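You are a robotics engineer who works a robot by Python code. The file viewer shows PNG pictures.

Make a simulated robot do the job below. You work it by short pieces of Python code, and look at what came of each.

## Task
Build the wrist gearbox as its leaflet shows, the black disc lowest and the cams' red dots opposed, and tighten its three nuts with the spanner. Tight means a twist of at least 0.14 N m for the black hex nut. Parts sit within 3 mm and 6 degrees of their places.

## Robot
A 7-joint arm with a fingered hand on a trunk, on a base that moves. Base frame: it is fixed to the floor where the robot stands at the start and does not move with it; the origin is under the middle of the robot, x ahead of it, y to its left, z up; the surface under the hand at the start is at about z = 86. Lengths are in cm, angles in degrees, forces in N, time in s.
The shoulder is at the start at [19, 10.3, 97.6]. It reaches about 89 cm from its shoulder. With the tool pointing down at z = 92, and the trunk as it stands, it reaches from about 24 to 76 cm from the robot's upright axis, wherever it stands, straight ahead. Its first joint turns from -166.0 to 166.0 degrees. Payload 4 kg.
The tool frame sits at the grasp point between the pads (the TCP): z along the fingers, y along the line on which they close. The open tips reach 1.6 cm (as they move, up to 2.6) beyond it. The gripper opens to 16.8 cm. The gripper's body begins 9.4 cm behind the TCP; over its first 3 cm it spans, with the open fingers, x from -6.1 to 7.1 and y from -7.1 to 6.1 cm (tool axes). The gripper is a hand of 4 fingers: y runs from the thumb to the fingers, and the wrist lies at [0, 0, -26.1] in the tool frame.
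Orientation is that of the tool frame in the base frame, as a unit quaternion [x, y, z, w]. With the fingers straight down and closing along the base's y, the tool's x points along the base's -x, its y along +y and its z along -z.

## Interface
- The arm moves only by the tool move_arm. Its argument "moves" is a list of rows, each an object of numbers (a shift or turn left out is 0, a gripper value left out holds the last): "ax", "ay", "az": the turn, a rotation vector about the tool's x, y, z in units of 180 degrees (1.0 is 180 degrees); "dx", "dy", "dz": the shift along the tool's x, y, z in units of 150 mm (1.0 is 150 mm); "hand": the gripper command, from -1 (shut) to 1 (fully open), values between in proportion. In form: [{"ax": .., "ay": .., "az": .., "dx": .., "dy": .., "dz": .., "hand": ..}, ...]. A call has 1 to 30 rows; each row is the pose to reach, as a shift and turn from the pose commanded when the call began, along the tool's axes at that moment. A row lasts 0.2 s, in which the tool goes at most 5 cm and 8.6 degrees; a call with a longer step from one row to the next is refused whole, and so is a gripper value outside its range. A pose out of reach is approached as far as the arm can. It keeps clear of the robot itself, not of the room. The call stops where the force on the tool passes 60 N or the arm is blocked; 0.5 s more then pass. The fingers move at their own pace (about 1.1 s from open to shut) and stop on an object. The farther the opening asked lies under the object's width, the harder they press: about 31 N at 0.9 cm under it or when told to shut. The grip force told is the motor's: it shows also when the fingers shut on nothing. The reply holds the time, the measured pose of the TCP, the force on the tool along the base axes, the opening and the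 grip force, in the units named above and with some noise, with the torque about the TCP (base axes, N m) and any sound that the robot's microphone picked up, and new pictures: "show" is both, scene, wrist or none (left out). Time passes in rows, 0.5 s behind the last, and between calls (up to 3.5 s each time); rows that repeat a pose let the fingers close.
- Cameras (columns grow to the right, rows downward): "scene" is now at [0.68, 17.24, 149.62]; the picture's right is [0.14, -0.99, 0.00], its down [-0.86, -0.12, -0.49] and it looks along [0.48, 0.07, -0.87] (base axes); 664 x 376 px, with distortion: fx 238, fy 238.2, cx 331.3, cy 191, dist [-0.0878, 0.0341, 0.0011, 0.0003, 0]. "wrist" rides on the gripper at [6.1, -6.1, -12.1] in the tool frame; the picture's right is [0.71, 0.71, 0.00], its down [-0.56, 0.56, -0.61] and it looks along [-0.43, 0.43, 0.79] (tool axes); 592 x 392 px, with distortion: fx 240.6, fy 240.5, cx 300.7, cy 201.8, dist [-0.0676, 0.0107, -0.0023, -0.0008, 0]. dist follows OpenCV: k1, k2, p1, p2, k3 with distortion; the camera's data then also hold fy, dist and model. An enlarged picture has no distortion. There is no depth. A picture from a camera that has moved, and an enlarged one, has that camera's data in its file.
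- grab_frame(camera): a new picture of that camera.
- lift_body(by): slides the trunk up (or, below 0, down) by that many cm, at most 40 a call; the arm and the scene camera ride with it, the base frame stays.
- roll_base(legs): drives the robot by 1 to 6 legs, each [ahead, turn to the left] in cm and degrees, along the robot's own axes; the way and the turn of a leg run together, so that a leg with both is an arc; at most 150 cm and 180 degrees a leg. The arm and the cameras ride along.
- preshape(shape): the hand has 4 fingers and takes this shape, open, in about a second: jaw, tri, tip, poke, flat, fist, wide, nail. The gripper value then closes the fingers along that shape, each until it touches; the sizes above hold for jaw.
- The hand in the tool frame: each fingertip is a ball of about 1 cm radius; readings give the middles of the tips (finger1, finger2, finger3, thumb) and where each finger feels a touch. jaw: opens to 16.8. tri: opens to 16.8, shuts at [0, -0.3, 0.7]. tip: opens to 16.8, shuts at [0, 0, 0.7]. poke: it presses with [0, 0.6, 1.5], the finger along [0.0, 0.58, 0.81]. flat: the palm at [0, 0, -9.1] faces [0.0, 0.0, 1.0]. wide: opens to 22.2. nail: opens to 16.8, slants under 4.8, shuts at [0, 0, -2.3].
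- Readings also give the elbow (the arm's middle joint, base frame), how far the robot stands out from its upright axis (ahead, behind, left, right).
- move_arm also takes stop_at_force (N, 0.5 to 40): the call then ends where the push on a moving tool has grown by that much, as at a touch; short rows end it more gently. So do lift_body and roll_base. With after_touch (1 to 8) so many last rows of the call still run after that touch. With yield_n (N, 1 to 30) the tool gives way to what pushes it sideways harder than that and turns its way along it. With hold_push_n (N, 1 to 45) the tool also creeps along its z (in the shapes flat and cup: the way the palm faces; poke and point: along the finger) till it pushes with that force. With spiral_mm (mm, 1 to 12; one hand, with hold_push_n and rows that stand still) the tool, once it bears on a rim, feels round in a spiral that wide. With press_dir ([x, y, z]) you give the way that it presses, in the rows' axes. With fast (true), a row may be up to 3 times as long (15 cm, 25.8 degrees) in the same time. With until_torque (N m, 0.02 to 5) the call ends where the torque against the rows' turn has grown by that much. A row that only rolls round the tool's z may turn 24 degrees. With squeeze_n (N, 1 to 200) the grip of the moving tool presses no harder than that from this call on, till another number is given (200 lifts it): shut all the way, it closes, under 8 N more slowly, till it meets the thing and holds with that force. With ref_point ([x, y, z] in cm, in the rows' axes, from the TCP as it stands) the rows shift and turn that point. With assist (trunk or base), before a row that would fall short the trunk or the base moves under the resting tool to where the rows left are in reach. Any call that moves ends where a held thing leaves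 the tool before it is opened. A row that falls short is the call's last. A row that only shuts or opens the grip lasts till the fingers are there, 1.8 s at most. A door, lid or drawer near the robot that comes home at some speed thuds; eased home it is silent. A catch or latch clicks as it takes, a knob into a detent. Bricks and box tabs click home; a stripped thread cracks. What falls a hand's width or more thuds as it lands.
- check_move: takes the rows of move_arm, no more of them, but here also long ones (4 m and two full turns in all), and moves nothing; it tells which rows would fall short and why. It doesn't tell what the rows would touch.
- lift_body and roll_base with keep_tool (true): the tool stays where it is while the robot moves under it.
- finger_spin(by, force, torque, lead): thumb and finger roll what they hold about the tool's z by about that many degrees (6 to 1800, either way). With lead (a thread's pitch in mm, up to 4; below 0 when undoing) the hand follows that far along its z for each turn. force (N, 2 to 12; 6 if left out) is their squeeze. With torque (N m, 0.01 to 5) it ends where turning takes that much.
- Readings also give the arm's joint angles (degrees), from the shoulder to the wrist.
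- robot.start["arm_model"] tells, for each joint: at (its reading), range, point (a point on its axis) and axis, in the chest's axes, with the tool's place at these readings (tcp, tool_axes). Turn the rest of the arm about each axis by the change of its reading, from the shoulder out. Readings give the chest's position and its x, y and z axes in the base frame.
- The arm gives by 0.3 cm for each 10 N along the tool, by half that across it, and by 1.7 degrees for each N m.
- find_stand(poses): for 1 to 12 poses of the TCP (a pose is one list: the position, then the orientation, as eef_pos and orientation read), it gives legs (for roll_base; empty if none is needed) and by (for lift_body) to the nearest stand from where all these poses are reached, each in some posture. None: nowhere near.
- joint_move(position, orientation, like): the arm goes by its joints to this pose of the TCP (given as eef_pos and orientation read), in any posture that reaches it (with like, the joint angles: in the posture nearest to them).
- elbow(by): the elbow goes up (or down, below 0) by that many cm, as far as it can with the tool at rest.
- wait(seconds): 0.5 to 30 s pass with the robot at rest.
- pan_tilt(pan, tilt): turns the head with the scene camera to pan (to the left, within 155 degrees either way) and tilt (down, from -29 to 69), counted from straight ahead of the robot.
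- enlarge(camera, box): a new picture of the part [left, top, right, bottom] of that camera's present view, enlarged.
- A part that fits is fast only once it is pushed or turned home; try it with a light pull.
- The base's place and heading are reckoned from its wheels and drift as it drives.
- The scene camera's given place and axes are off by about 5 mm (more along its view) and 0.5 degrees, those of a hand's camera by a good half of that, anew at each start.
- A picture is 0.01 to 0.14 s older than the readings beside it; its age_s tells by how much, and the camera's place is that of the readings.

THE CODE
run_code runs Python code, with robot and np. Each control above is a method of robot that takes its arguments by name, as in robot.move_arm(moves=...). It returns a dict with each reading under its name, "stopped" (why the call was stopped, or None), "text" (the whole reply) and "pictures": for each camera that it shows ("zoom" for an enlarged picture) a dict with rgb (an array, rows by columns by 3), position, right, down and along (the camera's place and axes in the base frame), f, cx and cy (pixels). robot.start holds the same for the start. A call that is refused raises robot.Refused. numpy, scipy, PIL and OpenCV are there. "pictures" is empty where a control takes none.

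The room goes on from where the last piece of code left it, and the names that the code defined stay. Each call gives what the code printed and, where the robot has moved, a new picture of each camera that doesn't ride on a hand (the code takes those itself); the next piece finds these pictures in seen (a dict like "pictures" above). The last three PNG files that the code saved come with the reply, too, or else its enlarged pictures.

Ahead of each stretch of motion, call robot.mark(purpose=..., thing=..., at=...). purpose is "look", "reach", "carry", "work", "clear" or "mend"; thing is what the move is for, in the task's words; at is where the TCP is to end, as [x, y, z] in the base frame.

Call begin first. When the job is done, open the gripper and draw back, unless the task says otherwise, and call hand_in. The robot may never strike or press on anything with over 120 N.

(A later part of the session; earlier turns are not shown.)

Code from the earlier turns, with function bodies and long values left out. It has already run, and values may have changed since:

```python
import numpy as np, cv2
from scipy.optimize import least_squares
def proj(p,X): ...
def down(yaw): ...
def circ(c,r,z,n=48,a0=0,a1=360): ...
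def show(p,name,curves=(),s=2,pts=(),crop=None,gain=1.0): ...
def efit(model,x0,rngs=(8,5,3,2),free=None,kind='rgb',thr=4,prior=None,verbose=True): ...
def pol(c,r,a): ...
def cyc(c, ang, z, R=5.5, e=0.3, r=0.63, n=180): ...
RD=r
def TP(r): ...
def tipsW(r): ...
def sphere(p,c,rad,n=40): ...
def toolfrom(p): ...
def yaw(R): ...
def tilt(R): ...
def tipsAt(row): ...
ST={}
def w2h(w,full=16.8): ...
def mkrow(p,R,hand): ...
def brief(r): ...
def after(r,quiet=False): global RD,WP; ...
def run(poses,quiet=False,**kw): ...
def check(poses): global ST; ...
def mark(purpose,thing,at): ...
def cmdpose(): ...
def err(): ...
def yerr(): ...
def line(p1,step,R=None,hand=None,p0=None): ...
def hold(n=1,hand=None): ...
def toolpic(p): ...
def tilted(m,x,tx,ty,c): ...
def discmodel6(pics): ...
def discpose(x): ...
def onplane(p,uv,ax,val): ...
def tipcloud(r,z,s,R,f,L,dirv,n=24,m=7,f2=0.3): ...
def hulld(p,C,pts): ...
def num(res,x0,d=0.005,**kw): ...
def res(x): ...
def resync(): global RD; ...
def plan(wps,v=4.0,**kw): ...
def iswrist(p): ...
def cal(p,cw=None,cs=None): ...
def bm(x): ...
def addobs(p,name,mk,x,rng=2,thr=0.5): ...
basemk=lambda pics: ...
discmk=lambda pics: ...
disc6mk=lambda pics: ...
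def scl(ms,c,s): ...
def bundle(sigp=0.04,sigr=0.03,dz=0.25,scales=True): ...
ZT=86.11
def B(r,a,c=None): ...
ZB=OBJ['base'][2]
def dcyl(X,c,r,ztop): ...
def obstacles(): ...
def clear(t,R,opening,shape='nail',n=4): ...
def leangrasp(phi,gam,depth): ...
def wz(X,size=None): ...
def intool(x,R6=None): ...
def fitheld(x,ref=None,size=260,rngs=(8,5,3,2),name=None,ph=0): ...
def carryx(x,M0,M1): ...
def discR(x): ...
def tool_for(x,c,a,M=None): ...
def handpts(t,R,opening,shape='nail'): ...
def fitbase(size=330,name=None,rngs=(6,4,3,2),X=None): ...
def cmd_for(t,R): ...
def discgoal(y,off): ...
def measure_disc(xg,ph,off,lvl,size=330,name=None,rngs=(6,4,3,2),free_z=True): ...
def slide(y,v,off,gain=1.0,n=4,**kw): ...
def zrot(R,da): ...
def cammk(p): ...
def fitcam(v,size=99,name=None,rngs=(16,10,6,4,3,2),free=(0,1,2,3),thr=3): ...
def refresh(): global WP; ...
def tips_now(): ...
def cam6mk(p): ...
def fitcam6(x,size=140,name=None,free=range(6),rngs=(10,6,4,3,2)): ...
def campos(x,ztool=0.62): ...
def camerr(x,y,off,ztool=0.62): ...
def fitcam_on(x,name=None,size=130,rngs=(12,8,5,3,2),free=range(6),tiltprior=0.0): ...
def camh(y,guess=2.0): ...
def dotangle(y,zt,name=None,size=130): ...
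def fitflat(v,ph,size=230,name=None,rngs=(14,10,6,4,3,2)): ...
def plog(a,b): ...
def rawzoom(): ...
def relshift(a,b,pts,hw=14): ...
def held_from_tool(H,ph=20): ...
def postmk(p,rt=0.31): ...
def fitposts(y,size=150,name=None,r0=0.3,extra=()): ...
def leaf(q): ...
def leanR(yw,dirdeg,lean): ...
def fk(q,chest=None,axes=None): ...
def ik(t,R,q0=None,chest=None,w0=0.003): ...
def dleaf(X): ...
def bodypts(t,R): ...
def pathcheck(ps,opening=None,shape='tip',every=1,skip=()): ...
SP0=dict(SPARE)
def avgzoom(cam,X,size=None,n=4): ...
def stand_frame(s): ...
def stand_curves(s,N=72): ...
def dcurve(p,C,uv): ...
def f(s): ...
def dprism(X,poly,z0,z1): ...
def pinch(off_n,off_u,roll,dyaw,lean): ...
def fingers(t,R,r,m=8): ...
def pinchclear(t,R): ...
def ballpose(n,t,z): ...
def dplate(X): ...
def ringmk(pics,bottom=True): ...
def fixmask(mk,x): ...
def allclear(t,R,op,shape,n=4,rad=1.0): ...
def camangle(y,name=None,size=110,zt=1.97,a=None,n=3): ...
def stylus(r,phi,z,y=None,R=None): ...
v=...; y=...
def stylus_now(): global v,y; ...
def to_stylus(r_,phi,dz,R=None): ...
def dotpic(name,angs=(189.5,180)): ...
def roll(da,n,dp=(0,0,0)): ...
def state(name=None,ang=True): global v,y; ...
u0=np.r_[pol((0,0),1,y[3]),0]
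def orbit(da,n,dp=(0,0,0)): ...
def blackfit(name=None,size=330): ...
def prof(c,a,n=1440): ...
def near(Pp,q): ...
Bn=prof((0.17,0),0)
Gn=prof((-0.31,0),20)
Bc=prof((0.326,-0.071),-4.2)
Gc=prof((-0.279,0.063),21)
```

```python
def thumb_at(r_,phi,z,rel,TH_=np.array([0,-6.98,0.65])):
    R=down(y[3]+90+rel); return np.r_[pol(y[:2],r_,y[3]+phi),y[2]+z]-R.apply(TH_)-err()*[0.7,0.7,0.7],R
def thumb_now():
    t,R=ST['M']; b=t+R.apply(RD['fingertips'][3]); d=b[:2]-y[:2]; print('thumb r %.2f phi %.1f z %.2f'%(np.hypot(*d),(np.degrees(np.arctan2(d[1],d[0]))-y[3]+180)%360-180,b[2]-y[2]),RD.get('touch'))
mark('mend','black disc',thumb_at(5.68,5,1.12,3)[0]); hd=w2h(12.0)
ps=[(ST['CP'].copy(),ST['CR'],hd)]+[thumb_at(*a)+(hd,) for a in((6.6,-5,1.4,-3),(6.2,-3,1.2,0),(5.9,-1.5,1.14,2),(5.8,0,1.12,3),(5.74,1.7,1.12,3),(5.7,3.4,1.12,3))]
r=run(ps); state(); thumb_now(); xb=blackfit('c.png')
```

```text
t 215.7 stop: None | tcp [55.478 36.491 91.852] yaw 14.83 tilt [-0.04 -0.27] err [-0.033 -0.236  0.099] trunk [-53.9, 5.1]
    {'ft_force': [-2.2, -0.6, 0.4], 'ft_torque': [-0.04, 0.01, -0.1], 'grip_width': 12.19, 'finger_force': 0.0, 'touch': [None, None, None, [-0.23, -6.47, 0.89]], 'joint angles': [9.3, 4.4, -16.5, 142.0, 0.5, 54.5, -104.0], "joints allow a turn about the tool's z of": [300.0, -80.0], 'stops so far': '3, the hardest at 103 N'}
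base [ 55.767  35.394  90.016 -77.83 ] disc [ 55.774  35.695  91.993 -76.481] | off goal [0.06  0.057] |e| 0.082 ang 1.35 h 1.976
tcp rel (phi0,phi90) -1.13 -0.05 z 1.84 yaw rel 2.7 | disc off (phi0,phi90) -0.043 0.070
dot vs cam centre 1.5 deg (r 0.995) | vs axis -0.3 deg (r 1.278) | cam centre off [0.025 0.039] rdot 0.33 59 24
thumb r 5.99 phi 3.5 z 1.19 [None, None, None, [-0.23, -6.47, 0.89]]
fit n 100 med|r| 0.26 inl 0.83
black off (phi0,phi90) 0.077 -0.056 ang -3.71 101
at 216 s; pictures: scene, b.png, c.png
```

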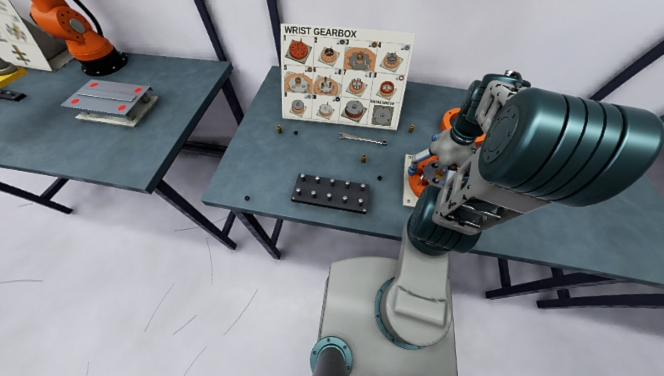

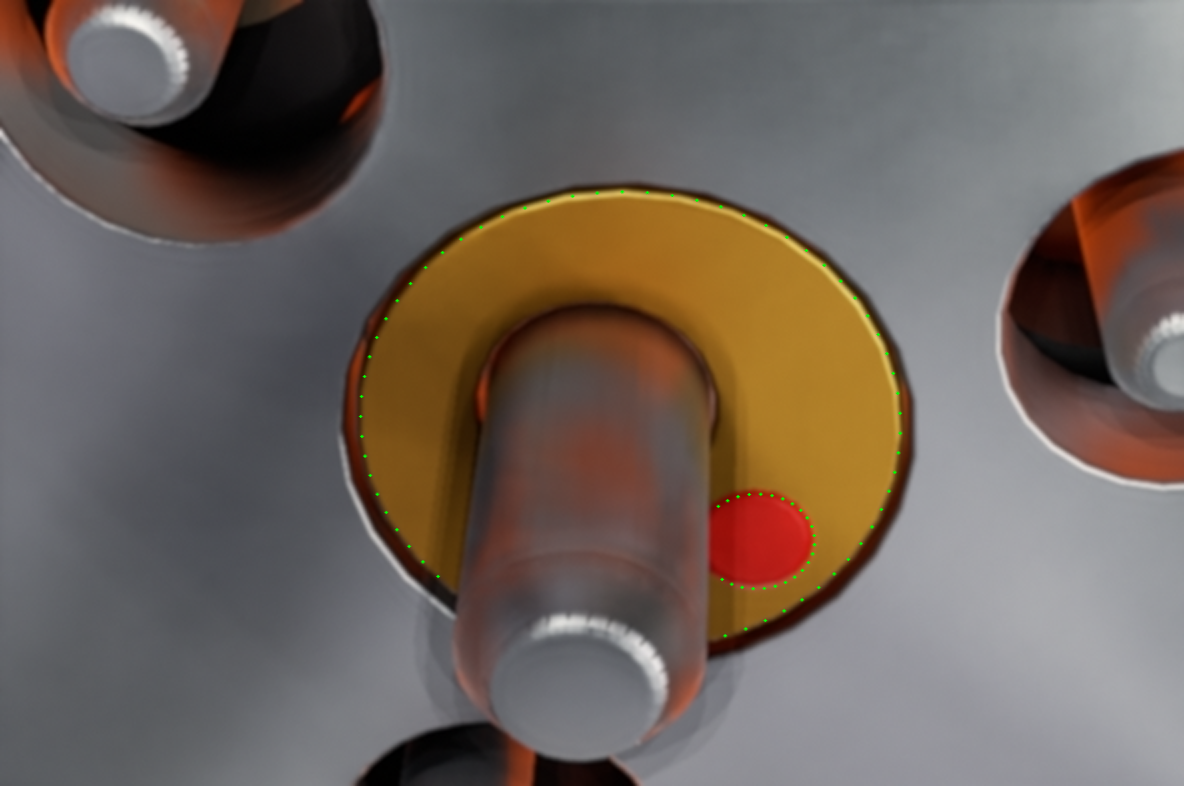

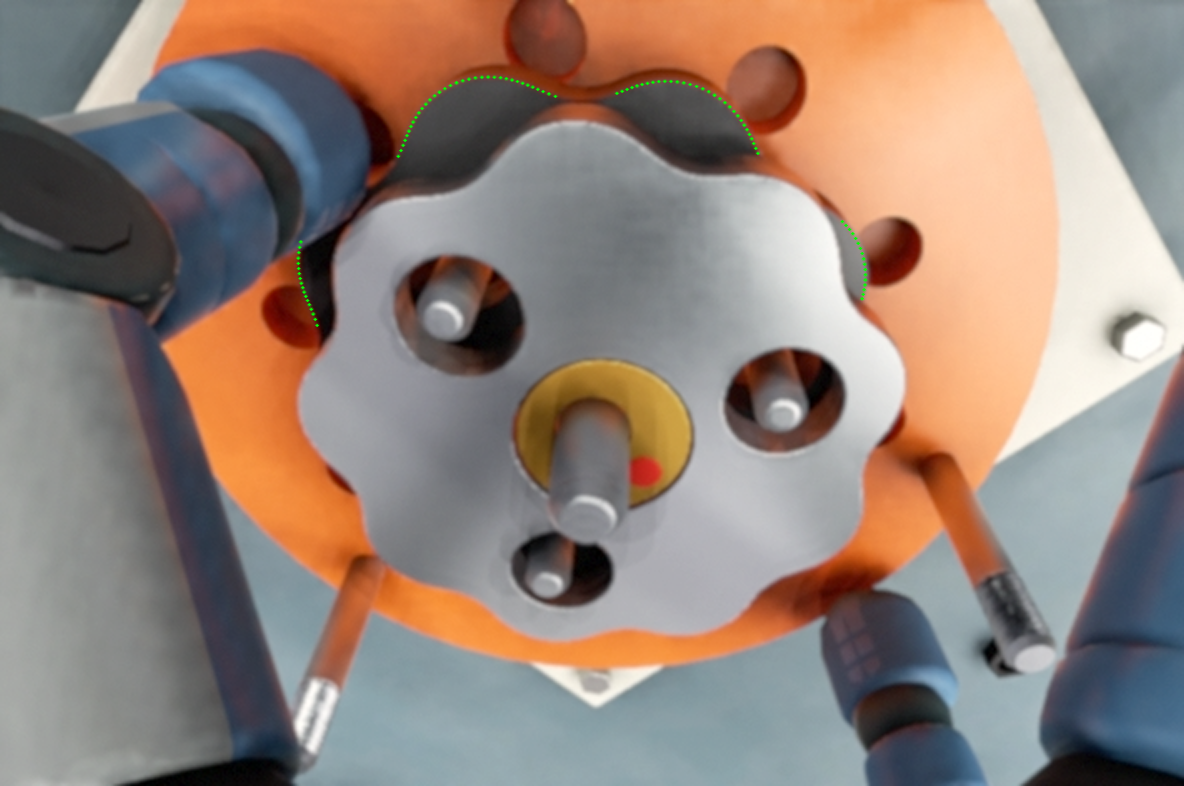

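```python
u0=np.r_[pol((0,0),1,y[3]),0]; u90=np.r_[pol((0,0),1,y[3]+90),0]
p=ST['CP']-0.36*u0+0.05*u90+[0,0,-0.08]
r=run(line(p,0.1)); state(); thumb_now(); xb=blackfit('c.png')
```

```text
t 216.9 stop: None | tcp [55.608 36.715 91.724] yaw 15.05 tilt [ 0.005 -0.046] err [ 0.124 -0.375  0.052] trunk [-53.9, 5.1]
    {'ft_force': [-1.2, -3.4, 1.2], 'ft_torque': [-0.13, 0.03, -0.05], 'grip_width': 12.01, 'finger_force': 0.0, 'touch': [None, None, None, [-0.15, -6.72, 0.81]], 'joint angles': [9.1, 4.3, -16.3, 142.0, 0.1, 54.3, -103.8], "joints allow a turn about the tool's z of": [300.0, -80.0], 'stops so far': '3, the hardest at 103 N'}
base [ 55.86   35.332  89.981 -77.853] disc [ 55.863  35.634  91.956 -76.358] | off goal [0.056 0.058] |e| 0.081 ang 1.49 h 1.975
tcp rel (phi0,phi90) -1.41 0.04 z 1.74 yaw rel 2.9 | disc off (phi0,phi90) -0.045 0.067
dot vs cam centre 1.5 deg (r 0.995) | vs axis -0.2 deg (r 1.275) | cam centre off [0.023 0.036] rdot 0.33 59 24
thumb r 5.66 phi 4.4 z 1.17 [None, None, None, [-0.15, -6.72, 0.81]]
fit n 90 med|r| 0.28 inl 0.86
black off (phi0,phi90) 0.067 -0.050 ang -3.44 90
at 217 s; pictures: scene, b.png, c.png
```

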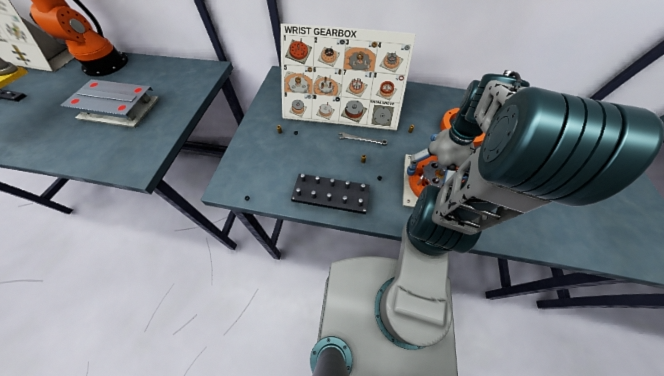

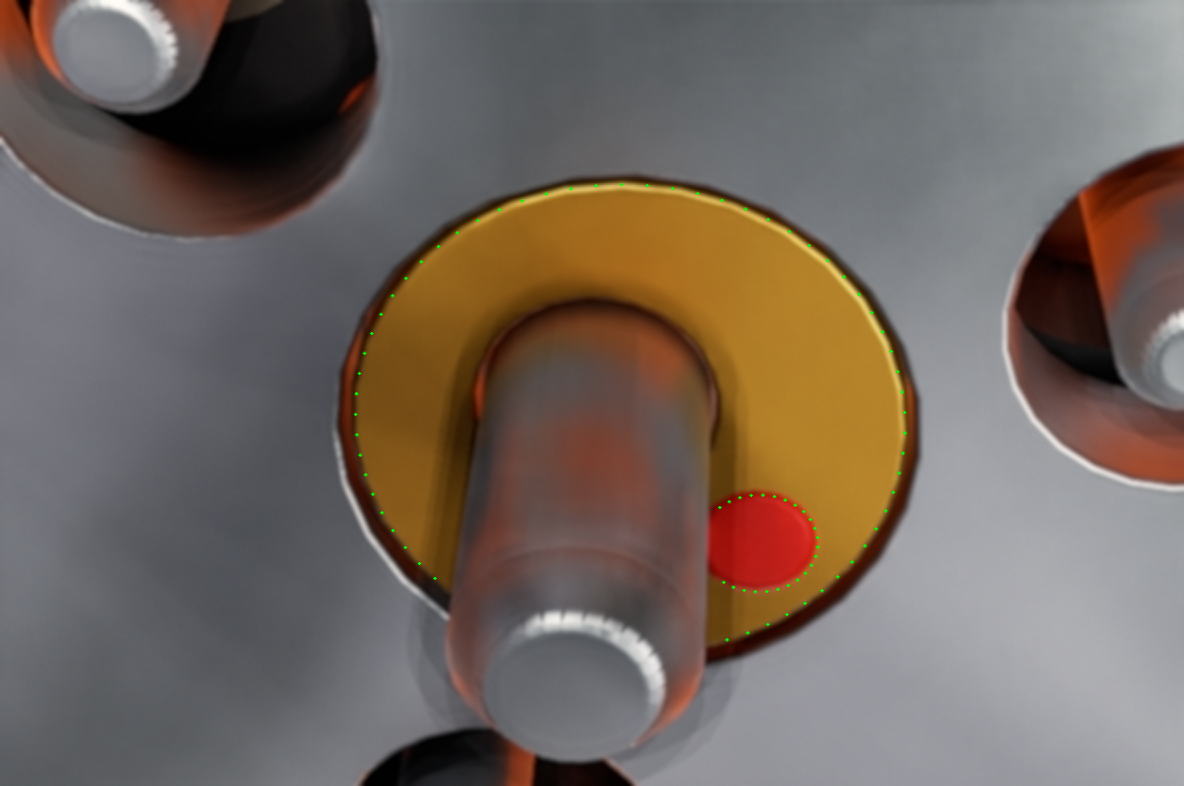

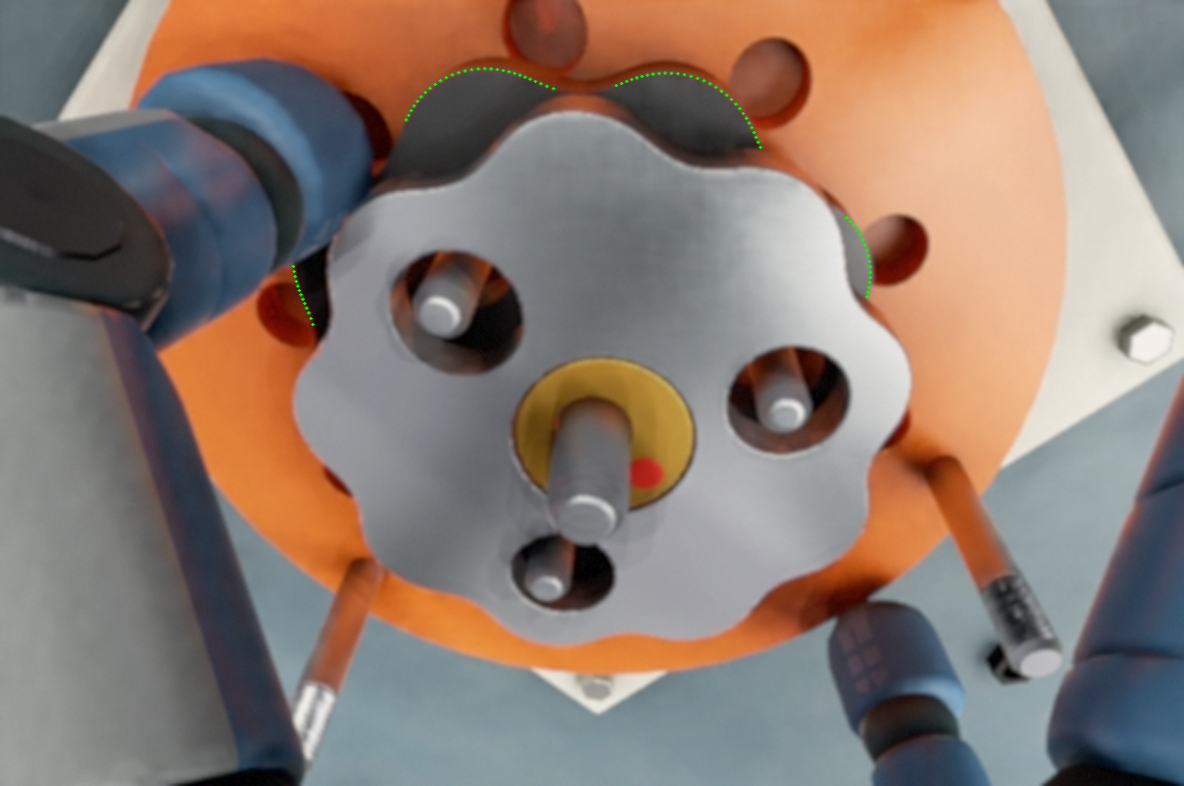

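```python
from PIL import Image
refresh()
state('a.png'); xb=blackfit('c.png'); thumb_now()
```

```text
base [ 55.861  35.334  89.979 -77.812] disc [ 55.865  35.633  91.956 -76.37 ] | off goal [0.057 0.055] |e| 0.079 ang 1.44 h 1.977
tcp rel (phi0,phi90) -1.40 0.04 z 1.75 yaw rel 2.9 | disc off (phi0,phi90) -0.042 0.068
dot vs cam centre 1.4 deg (r 0.995) | vs axis -0.2 deg (r 1.274) | cam centre off [0.023 0.034] rdot 0.33 59 24
fit n 90 med|r| 0.28 inl 0.86
black off (phi0,phi90) 0.068 -0.051 ang -3.47 90
thumb r 5.66 phi 4.3 z 1.17 [None, None, None, [-0.15, -6.72, 0.81]]
at 217 s; pictures: a.png, b.png, c.png
```

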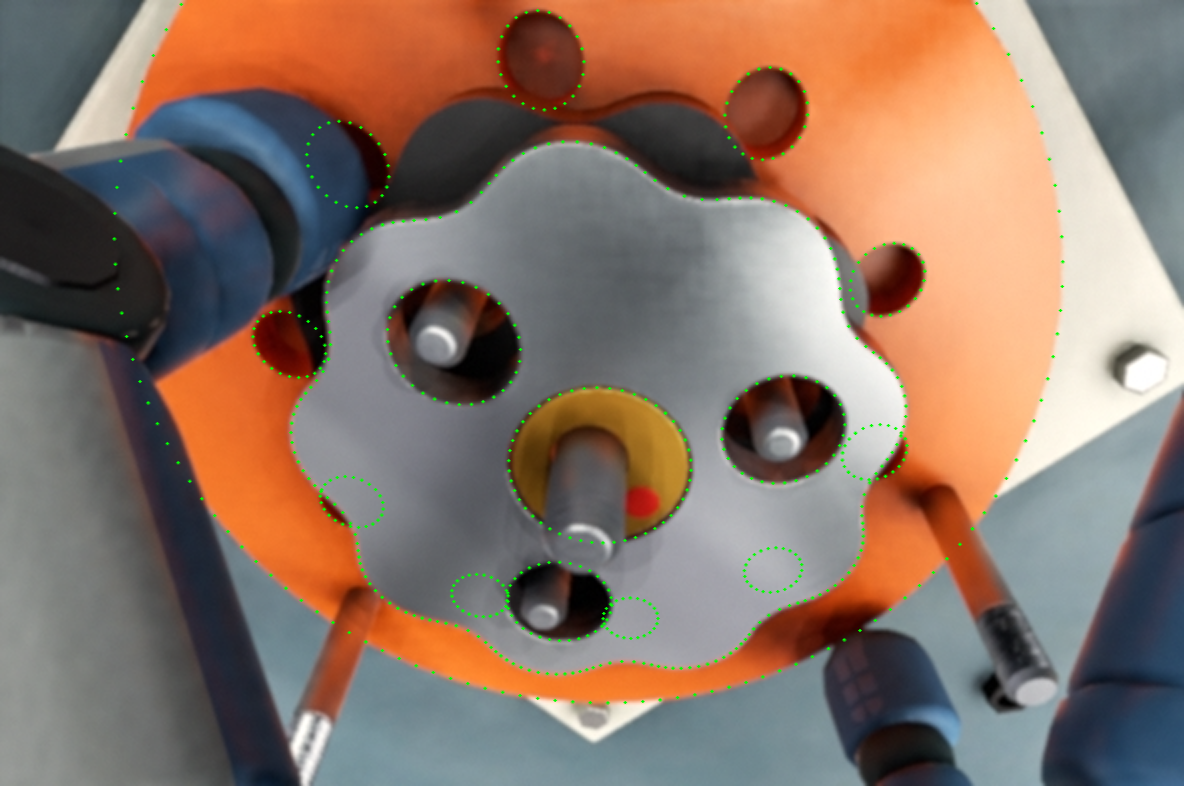

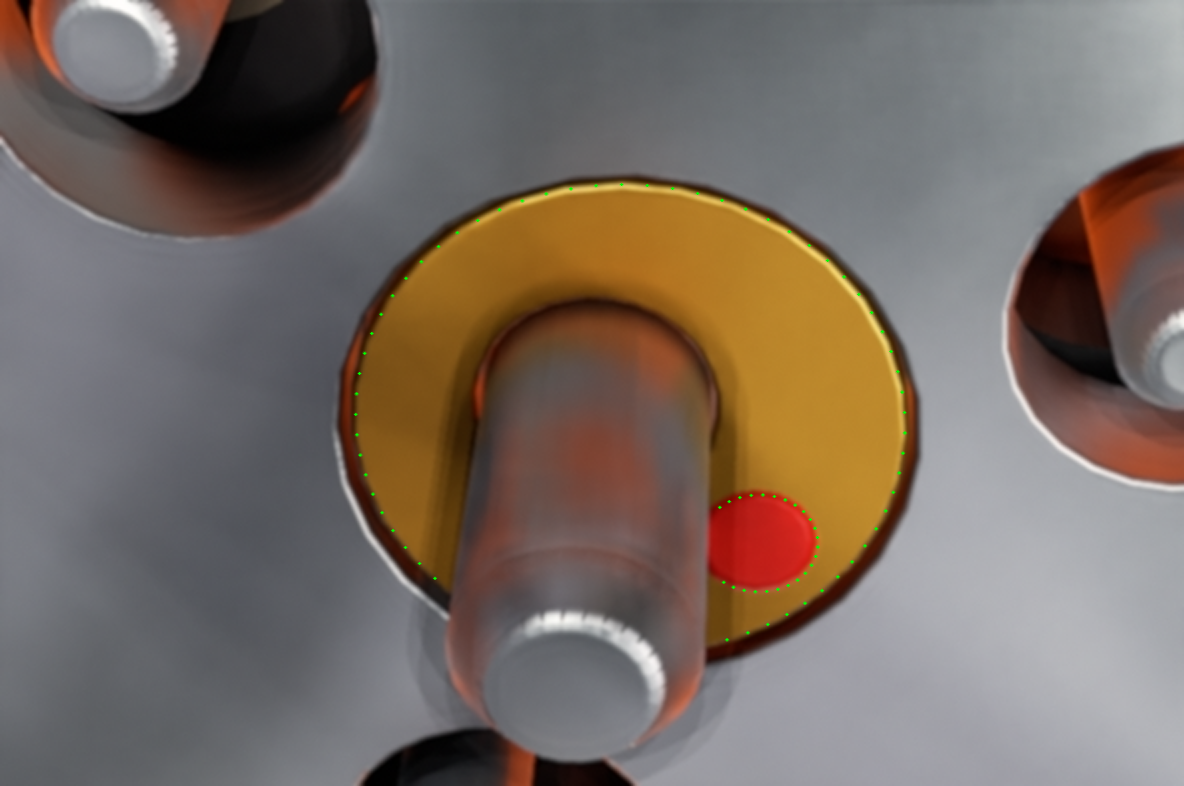

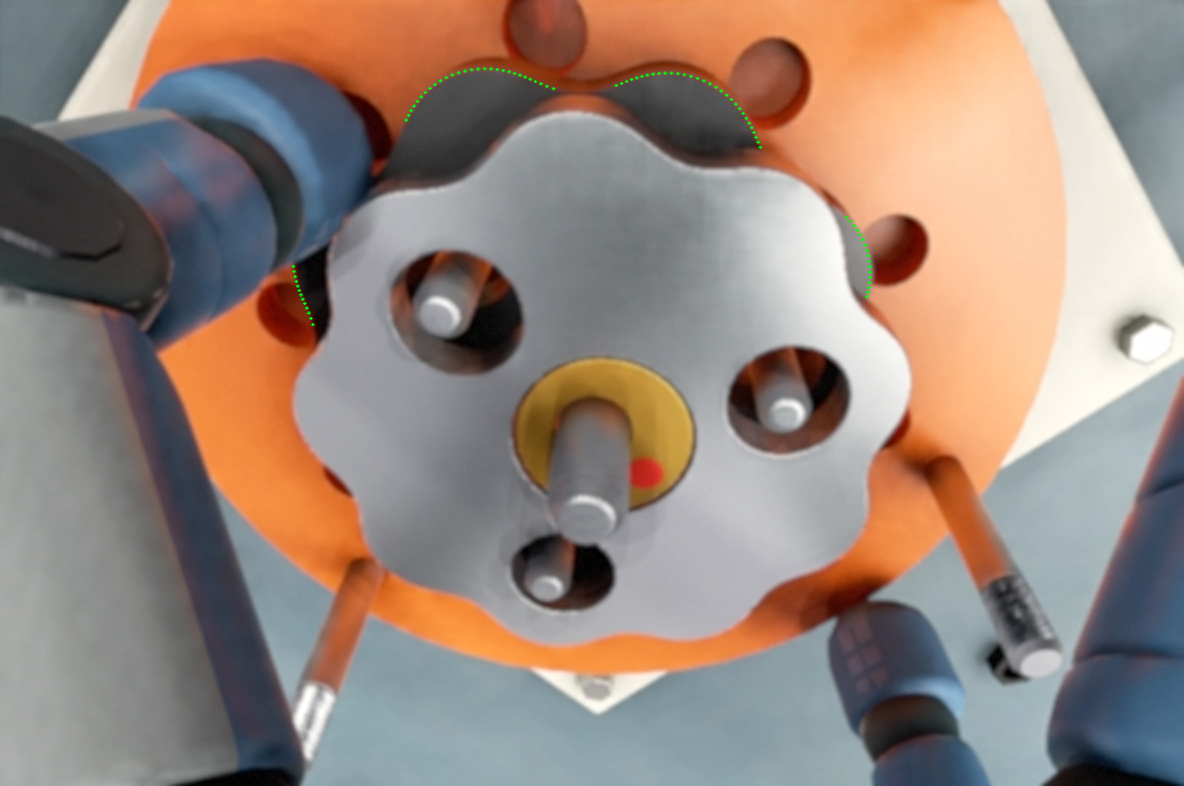

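```python
ps=orbit(3.5,4,dp=np.r_[pol((0,0),0.06,y[3]+4),0])
mark('mend','black disc',ps[-1][0])
r=run(ps,stop_at_force=12)
state('a.png'); xb=blackfit('c.png'); thumb_now()
```

```text
t 218.1 stop: stopped in row 3: the force on the tool changed by as much as was asked; the commanded pose now lies on the row's line, as far along as the tool got | tcp [55.383 36.723 91.821] yaw 15.62 tilt [ 0.189 -0.87 ] err [-0.021 -0.286  0.149] trunk [-53.9, 5.1]
    {'ft_force': [-0.4, -1.2, 0.6], 'ft_torque': [-0.08, -0.02, 0.0], 'grip_width': 12.16, 'finger_force': 0.0, 'touch': [None, None, None, [-0.23, -6.49, 1.08]], 'joint angles': [8.7, 3.7, -16.8, 142.1, 1.6, 54.5, -104.4], "joints allow a turn about the tool's z of": [300.0, -80.0], 'stops so far': '3, the hardest at 103 N', 'stopped in row 3': "the force on the tool changed by as much as was asked; the commanded pose now lies on the row's line, as far along as the tool got"}
   resync cmd [55.362 36.673 91.902] yaw 15.61 tilt [ 0.086 -0.626] meas-cmd [ 0.021  0.05  -0.081]
base [ 55.699  35.414  89.912 -77.822] disc [ 55.602  35.725  91.889 -77.831] | off goal [-0.044  0.066] |e| 0.079 ang -0.01 h 1.977
tcp rel (phi0,phi90) -1.35 -0.03 z 1.91 yaw rel 3.4 | disc off (phi0,phi90) -0.074 -0.029
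dot vs cam centre 3.5 deg (r 0.994) | vs axis 3.4 deg (r 1.291) | cam centre off [-0.026  0.042] rdot 0.31 59 26
fit n 81 med|r| 0.20 inl 0.85
black off (phi0,phi90) 0.032 -0.022 ang -2.09 82
thumb r 5.66 phi 4.3 z 1.35 [None, None, None, [-0.23, -6.49, 1.08]]
at 218 s; pictures: scene, a.png, b.png, c.png
```

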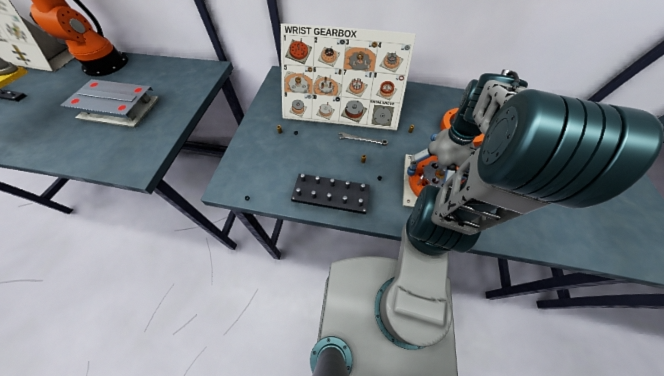

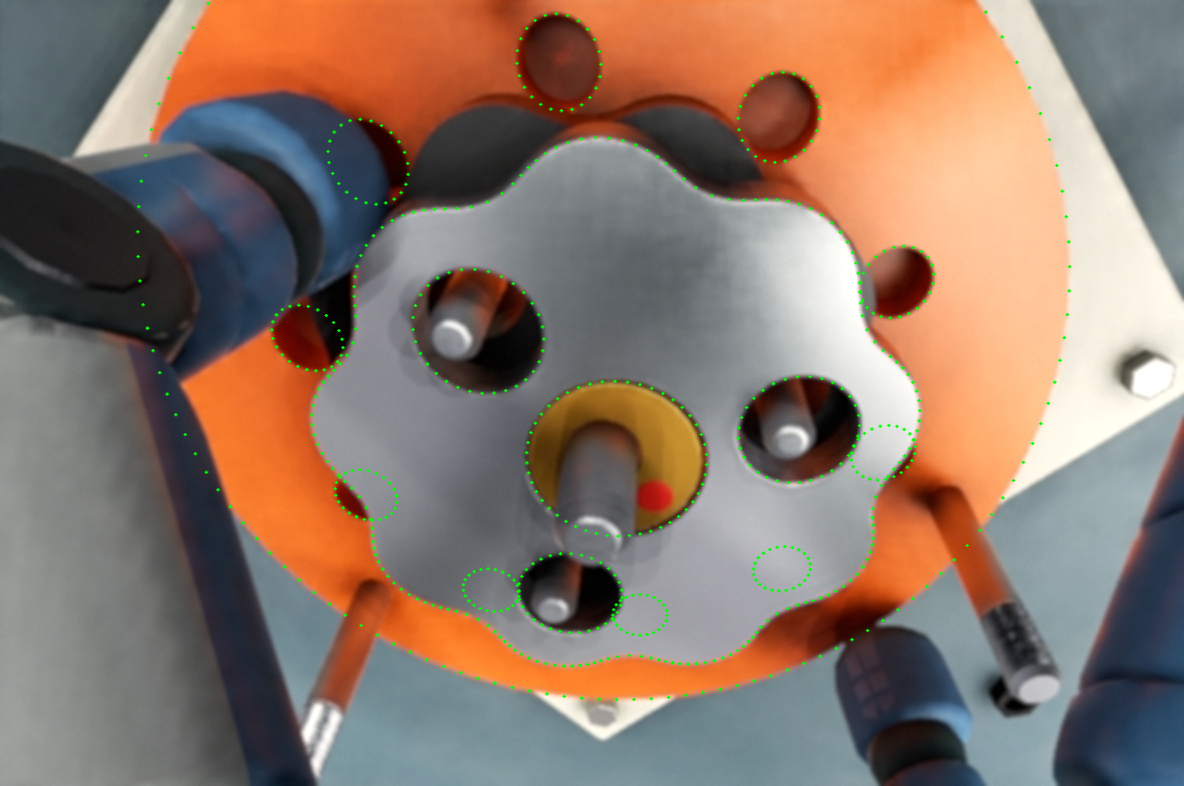

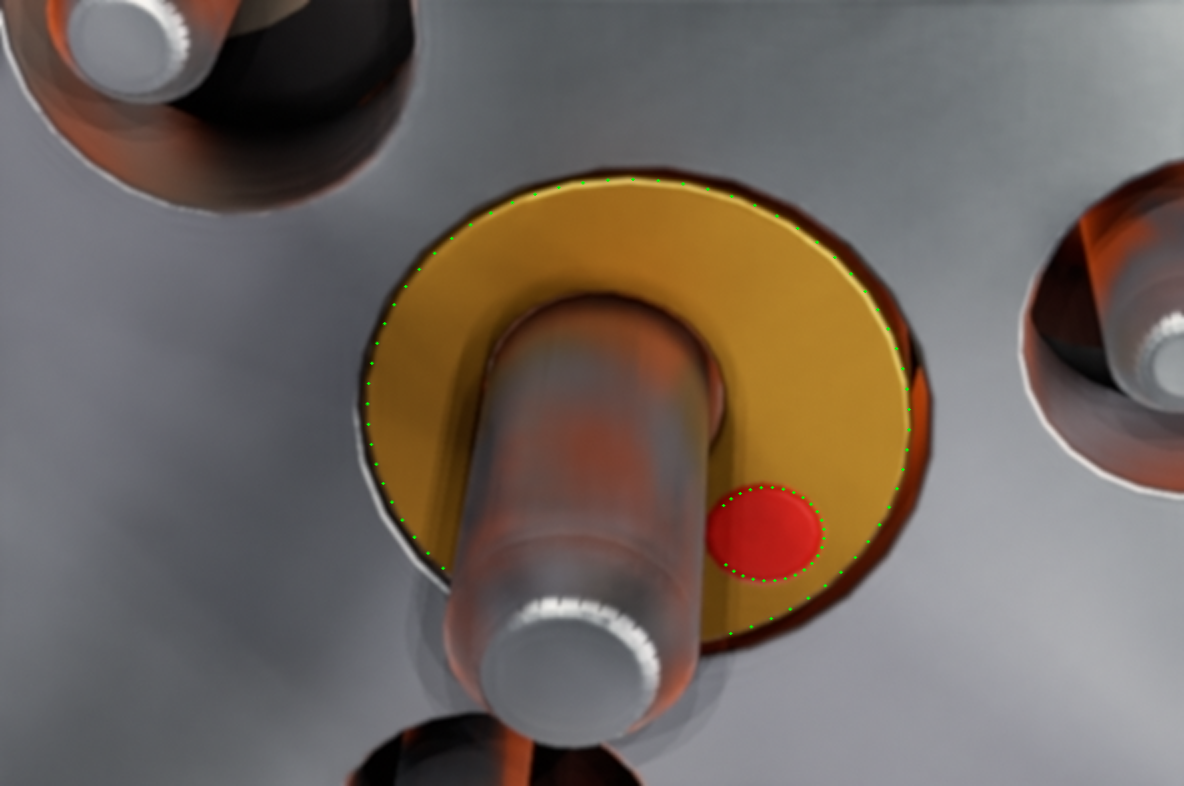

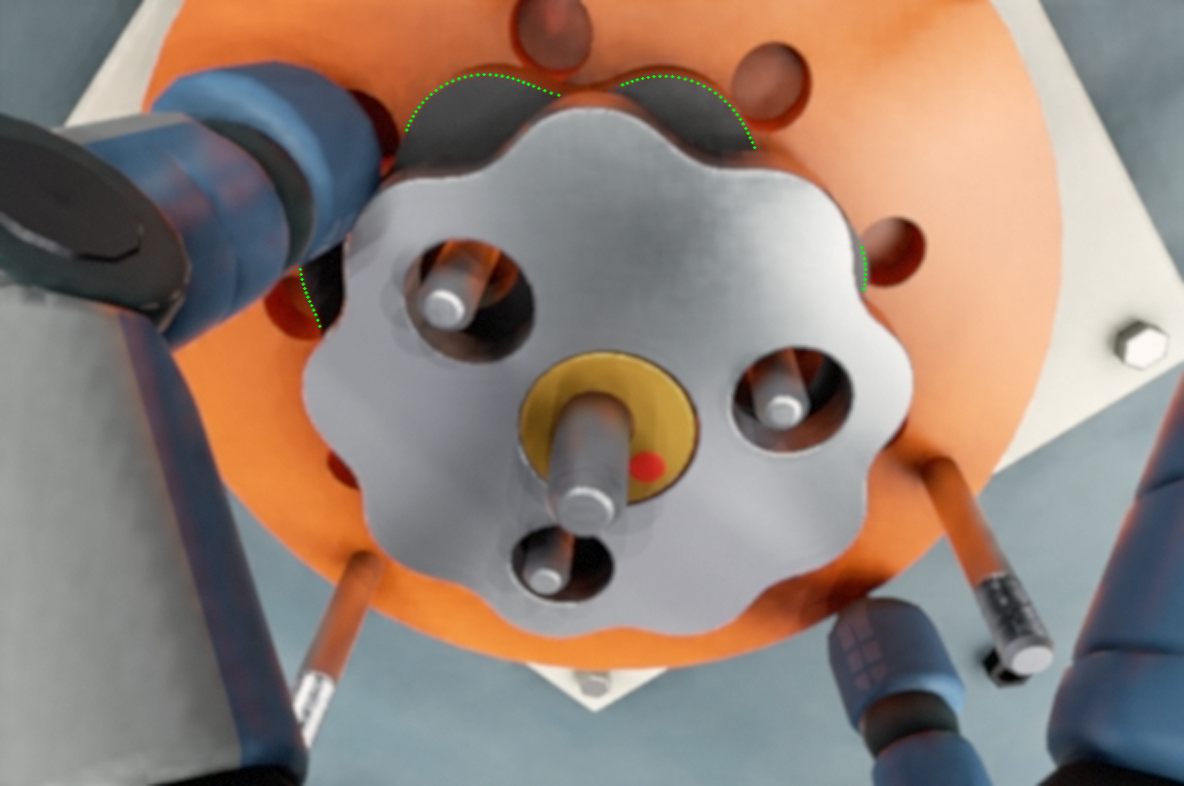

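```python
SL={'A':np.array([56.1,90.0]),'B':np.array([55.4,58.7]),'C':np.array([74.68,47.5])}
ims=[]; SZ={}
for k,c in SL.items():
    p=avgzoom('scene',np.r_[c,87.5],100,n=3); SZ[k]=p
    u_,v_=proj(p,np.r_[c,87.5])[0]
    im=show(p,None,[circ(c,0.7,88.9,24),circ(c,0.7,86.05,24)],s=3,gain=1.3)
    ims.append(im[int(v_*3)-240:int(v_*3)+240,int(u_*3)-200:int(u_*3)+200])
Image.fromarray(np.hstack(ims)).save('a.png')
p=avgzoom('scene',[39.8,63.3,88],130,n=3); show(p,'b.png',[],gain=1.3); PR=p
print(ZT,ZB)
```

```text
86.11 90.01030236957962
at 218 s; pictures: a.png, b.png
```

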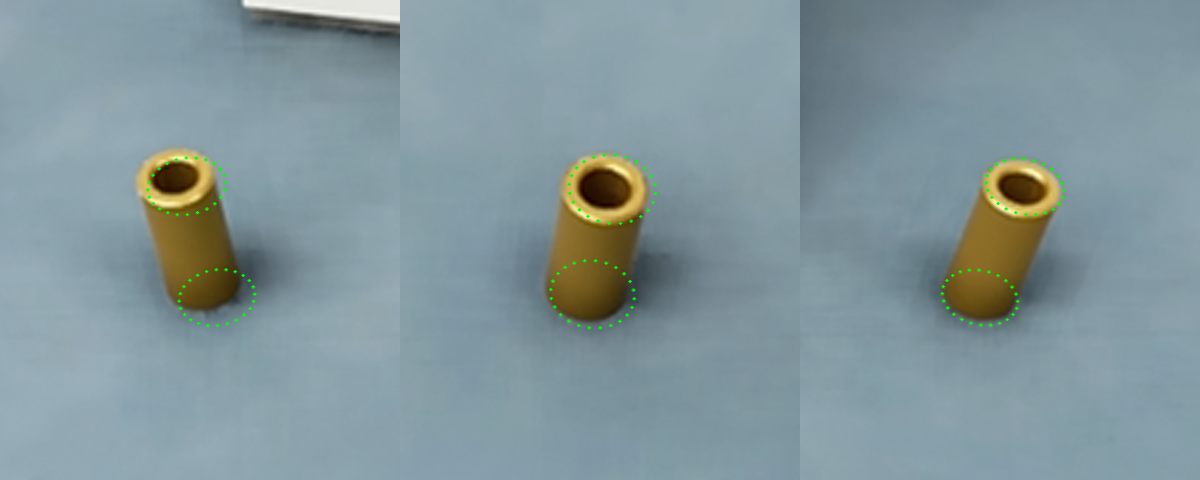

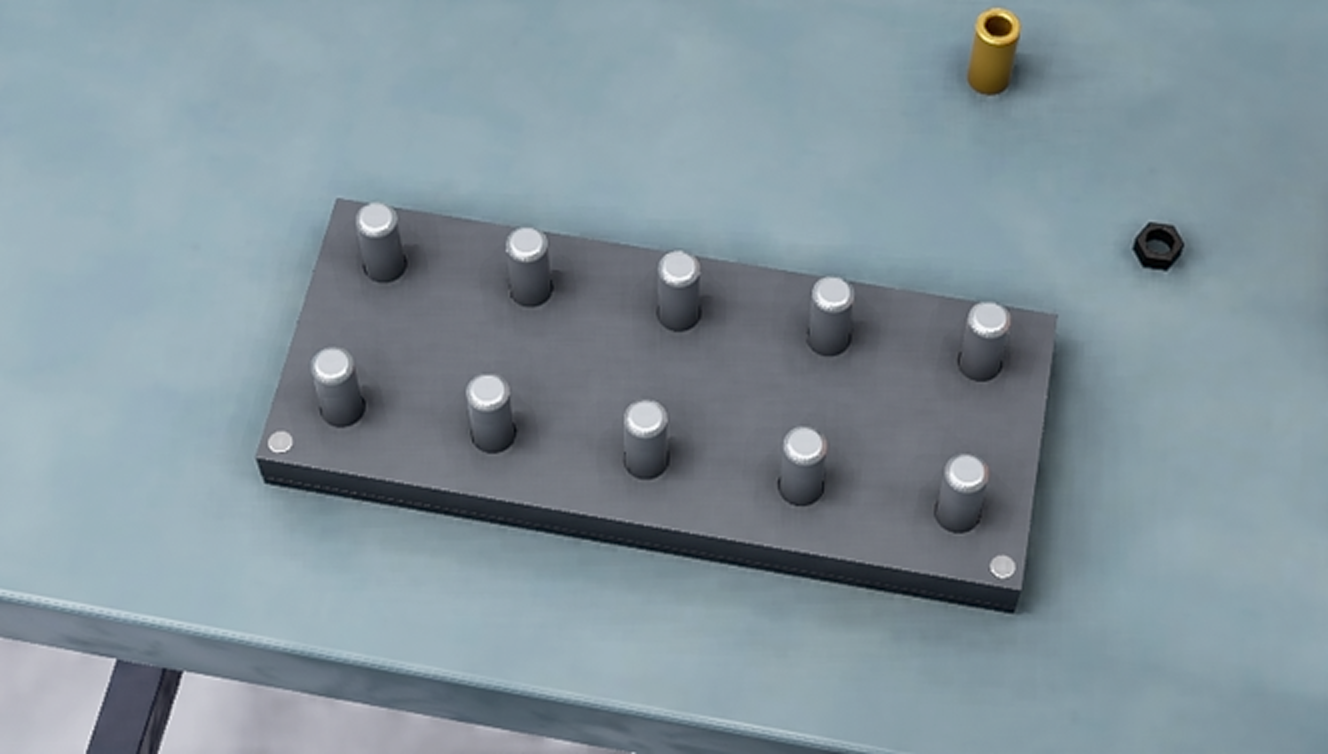

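```python
for yw in (5,15,20,25,30,35):
    SPARE=SP0; a=allclear(np.r_[SL['C'],88.85],down(yw),3.0,'tip'); Bp,rb=bodypts(np.r_[SL['C'],88.85],down(yw))
    print(yw,a,'body %.1f'%(dleaf(Bp)-rb).min())
def rel(a,b,z,y_=None):
    y_=y if y_ is None else y_
    return np.r_[y_[:2]+a*pol((0,0),1,y_[3])+b*pol((0,0),1,y_[3]+90),z]
p0=ST['CP'].copy(); p1=p0+np.r_[pol((0,0),0.6,y[3]+4),0.15]; p2=p1.copy(); p2[2]=97.6
R=down(22); camoff=R.apply([6.1,-6.1,-12.1]); p3=rel(1.22,-3.2,98.4+12.1)-camoff
ps=plan([(p1,None,None,1.0),(p2,down(16),None,2.5),(p3,R,w2h(9),2.5)],blend=0.6)
print(p3); pathcheck(ps[1:],skip=('base',)); check(ps)
```

```text
5 [('leaf', 0.43), ('slC', 1.25), ('bolt1', 1.84), ('plate', 2.25)] body 1.7
15 [('leaf', 0.88), ('slC', 1.25), ('bolt1', 1.8), ('base', 1.91)] body 1.7
20 [('leaf', 1.1), ('slC', 1.25), ('base', 1.33), ('bolt1', 2.2)] body 1.7
25 [('base', 0.93), ('slC', 1.25), ('leaf', 1.31), ('plate', 2.25)] body 1.7
30 [('leaf', 0.51), ('base', 0.72), ('slC', 1.25), ('plate', 2.25)] body 1.7
35 [('leaf', -0.53), ('base', 0.72), ('slC', 1.25), ('plate', 2.25)] body 1.7
[56.199 41.488 98.4  ]
[('stud1', (2.05, 0)), ('post0', (2.16, 0)), ('stud2', (2.47, 0)), ('shaft', (2.74, 4)), ('stud0', (2.87, 0)), ('post1', (4.25, 5))]
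7 rows: every row is in reach
at 218 s; pictures: scene
```

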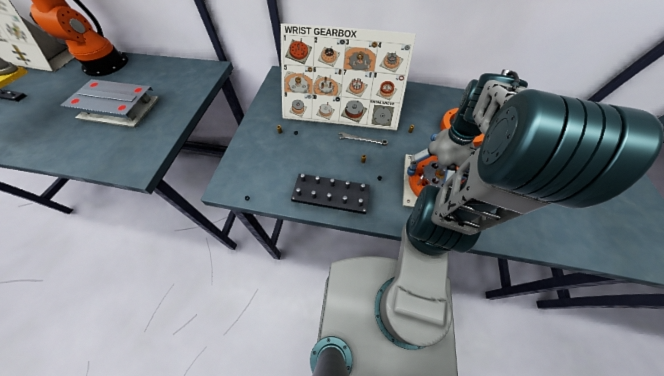

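```python
mark('clear','black disc',p3)
r=run(ps,stop_at_force=15) if False else run(ps)
state('a.png')
p=avgzoom('wrist',np.r_[pol(y[:2],1.2,y[3]),y[2]+1.5],60,n=6); show(p,'c.png',[],gain=1.3)
d=p['position'][:2]-y[:2]; print('camera rel',d@pol((0,0),1,y[3]),d@pol((0,0),1,y[3]+90),p['position'][2])
```

```text
t 220.0 stop: None | tcp [56.272 41.466 98.377] yaw 21.83 tilt [-0.059 -0.068] err [ 0.073 -0.021 -0.023] trunk [-53.9, 5.1]
    {'ft_force': [-0.2, -0.1, -0.3], 'ft_torque': [0.01, 0.04, 0.01], 'grip_width': 8.69, 'finger_force': 0.0, 'joint angles': [4.3, 0.8, -19.2, 130.4, 0.2, 68.9, -102.3], "joints allow a turn about the tool's z of": [290.0, -80.0], 'stops so far': '3, the hardest at 103 N'}
base [ 55.698  35.329  90.034 -77.951] disc [ 55.613  35.649  91.98  -77.931] | off goal [-0.033  0.076] |e| 0.083 ang 0.02 h 1.946
tcp rel (phi0,phi90) -5.88 1.84 z 8.34 yaw rel 9.8 | disc off (phi0,phi90) -0.081 -0.017
dot vs cam centre 4.1 deg (r 0.979) | vs axis 4.3 deg (r 1.280) | cam centre off [-0.037  0.044] rdot 0.31 72 32
camera rel 0.8797138270649826 -2.809705133196813 110.33935354479488
at 220 s; pictures: scene, a.png, b.png, c.png
```

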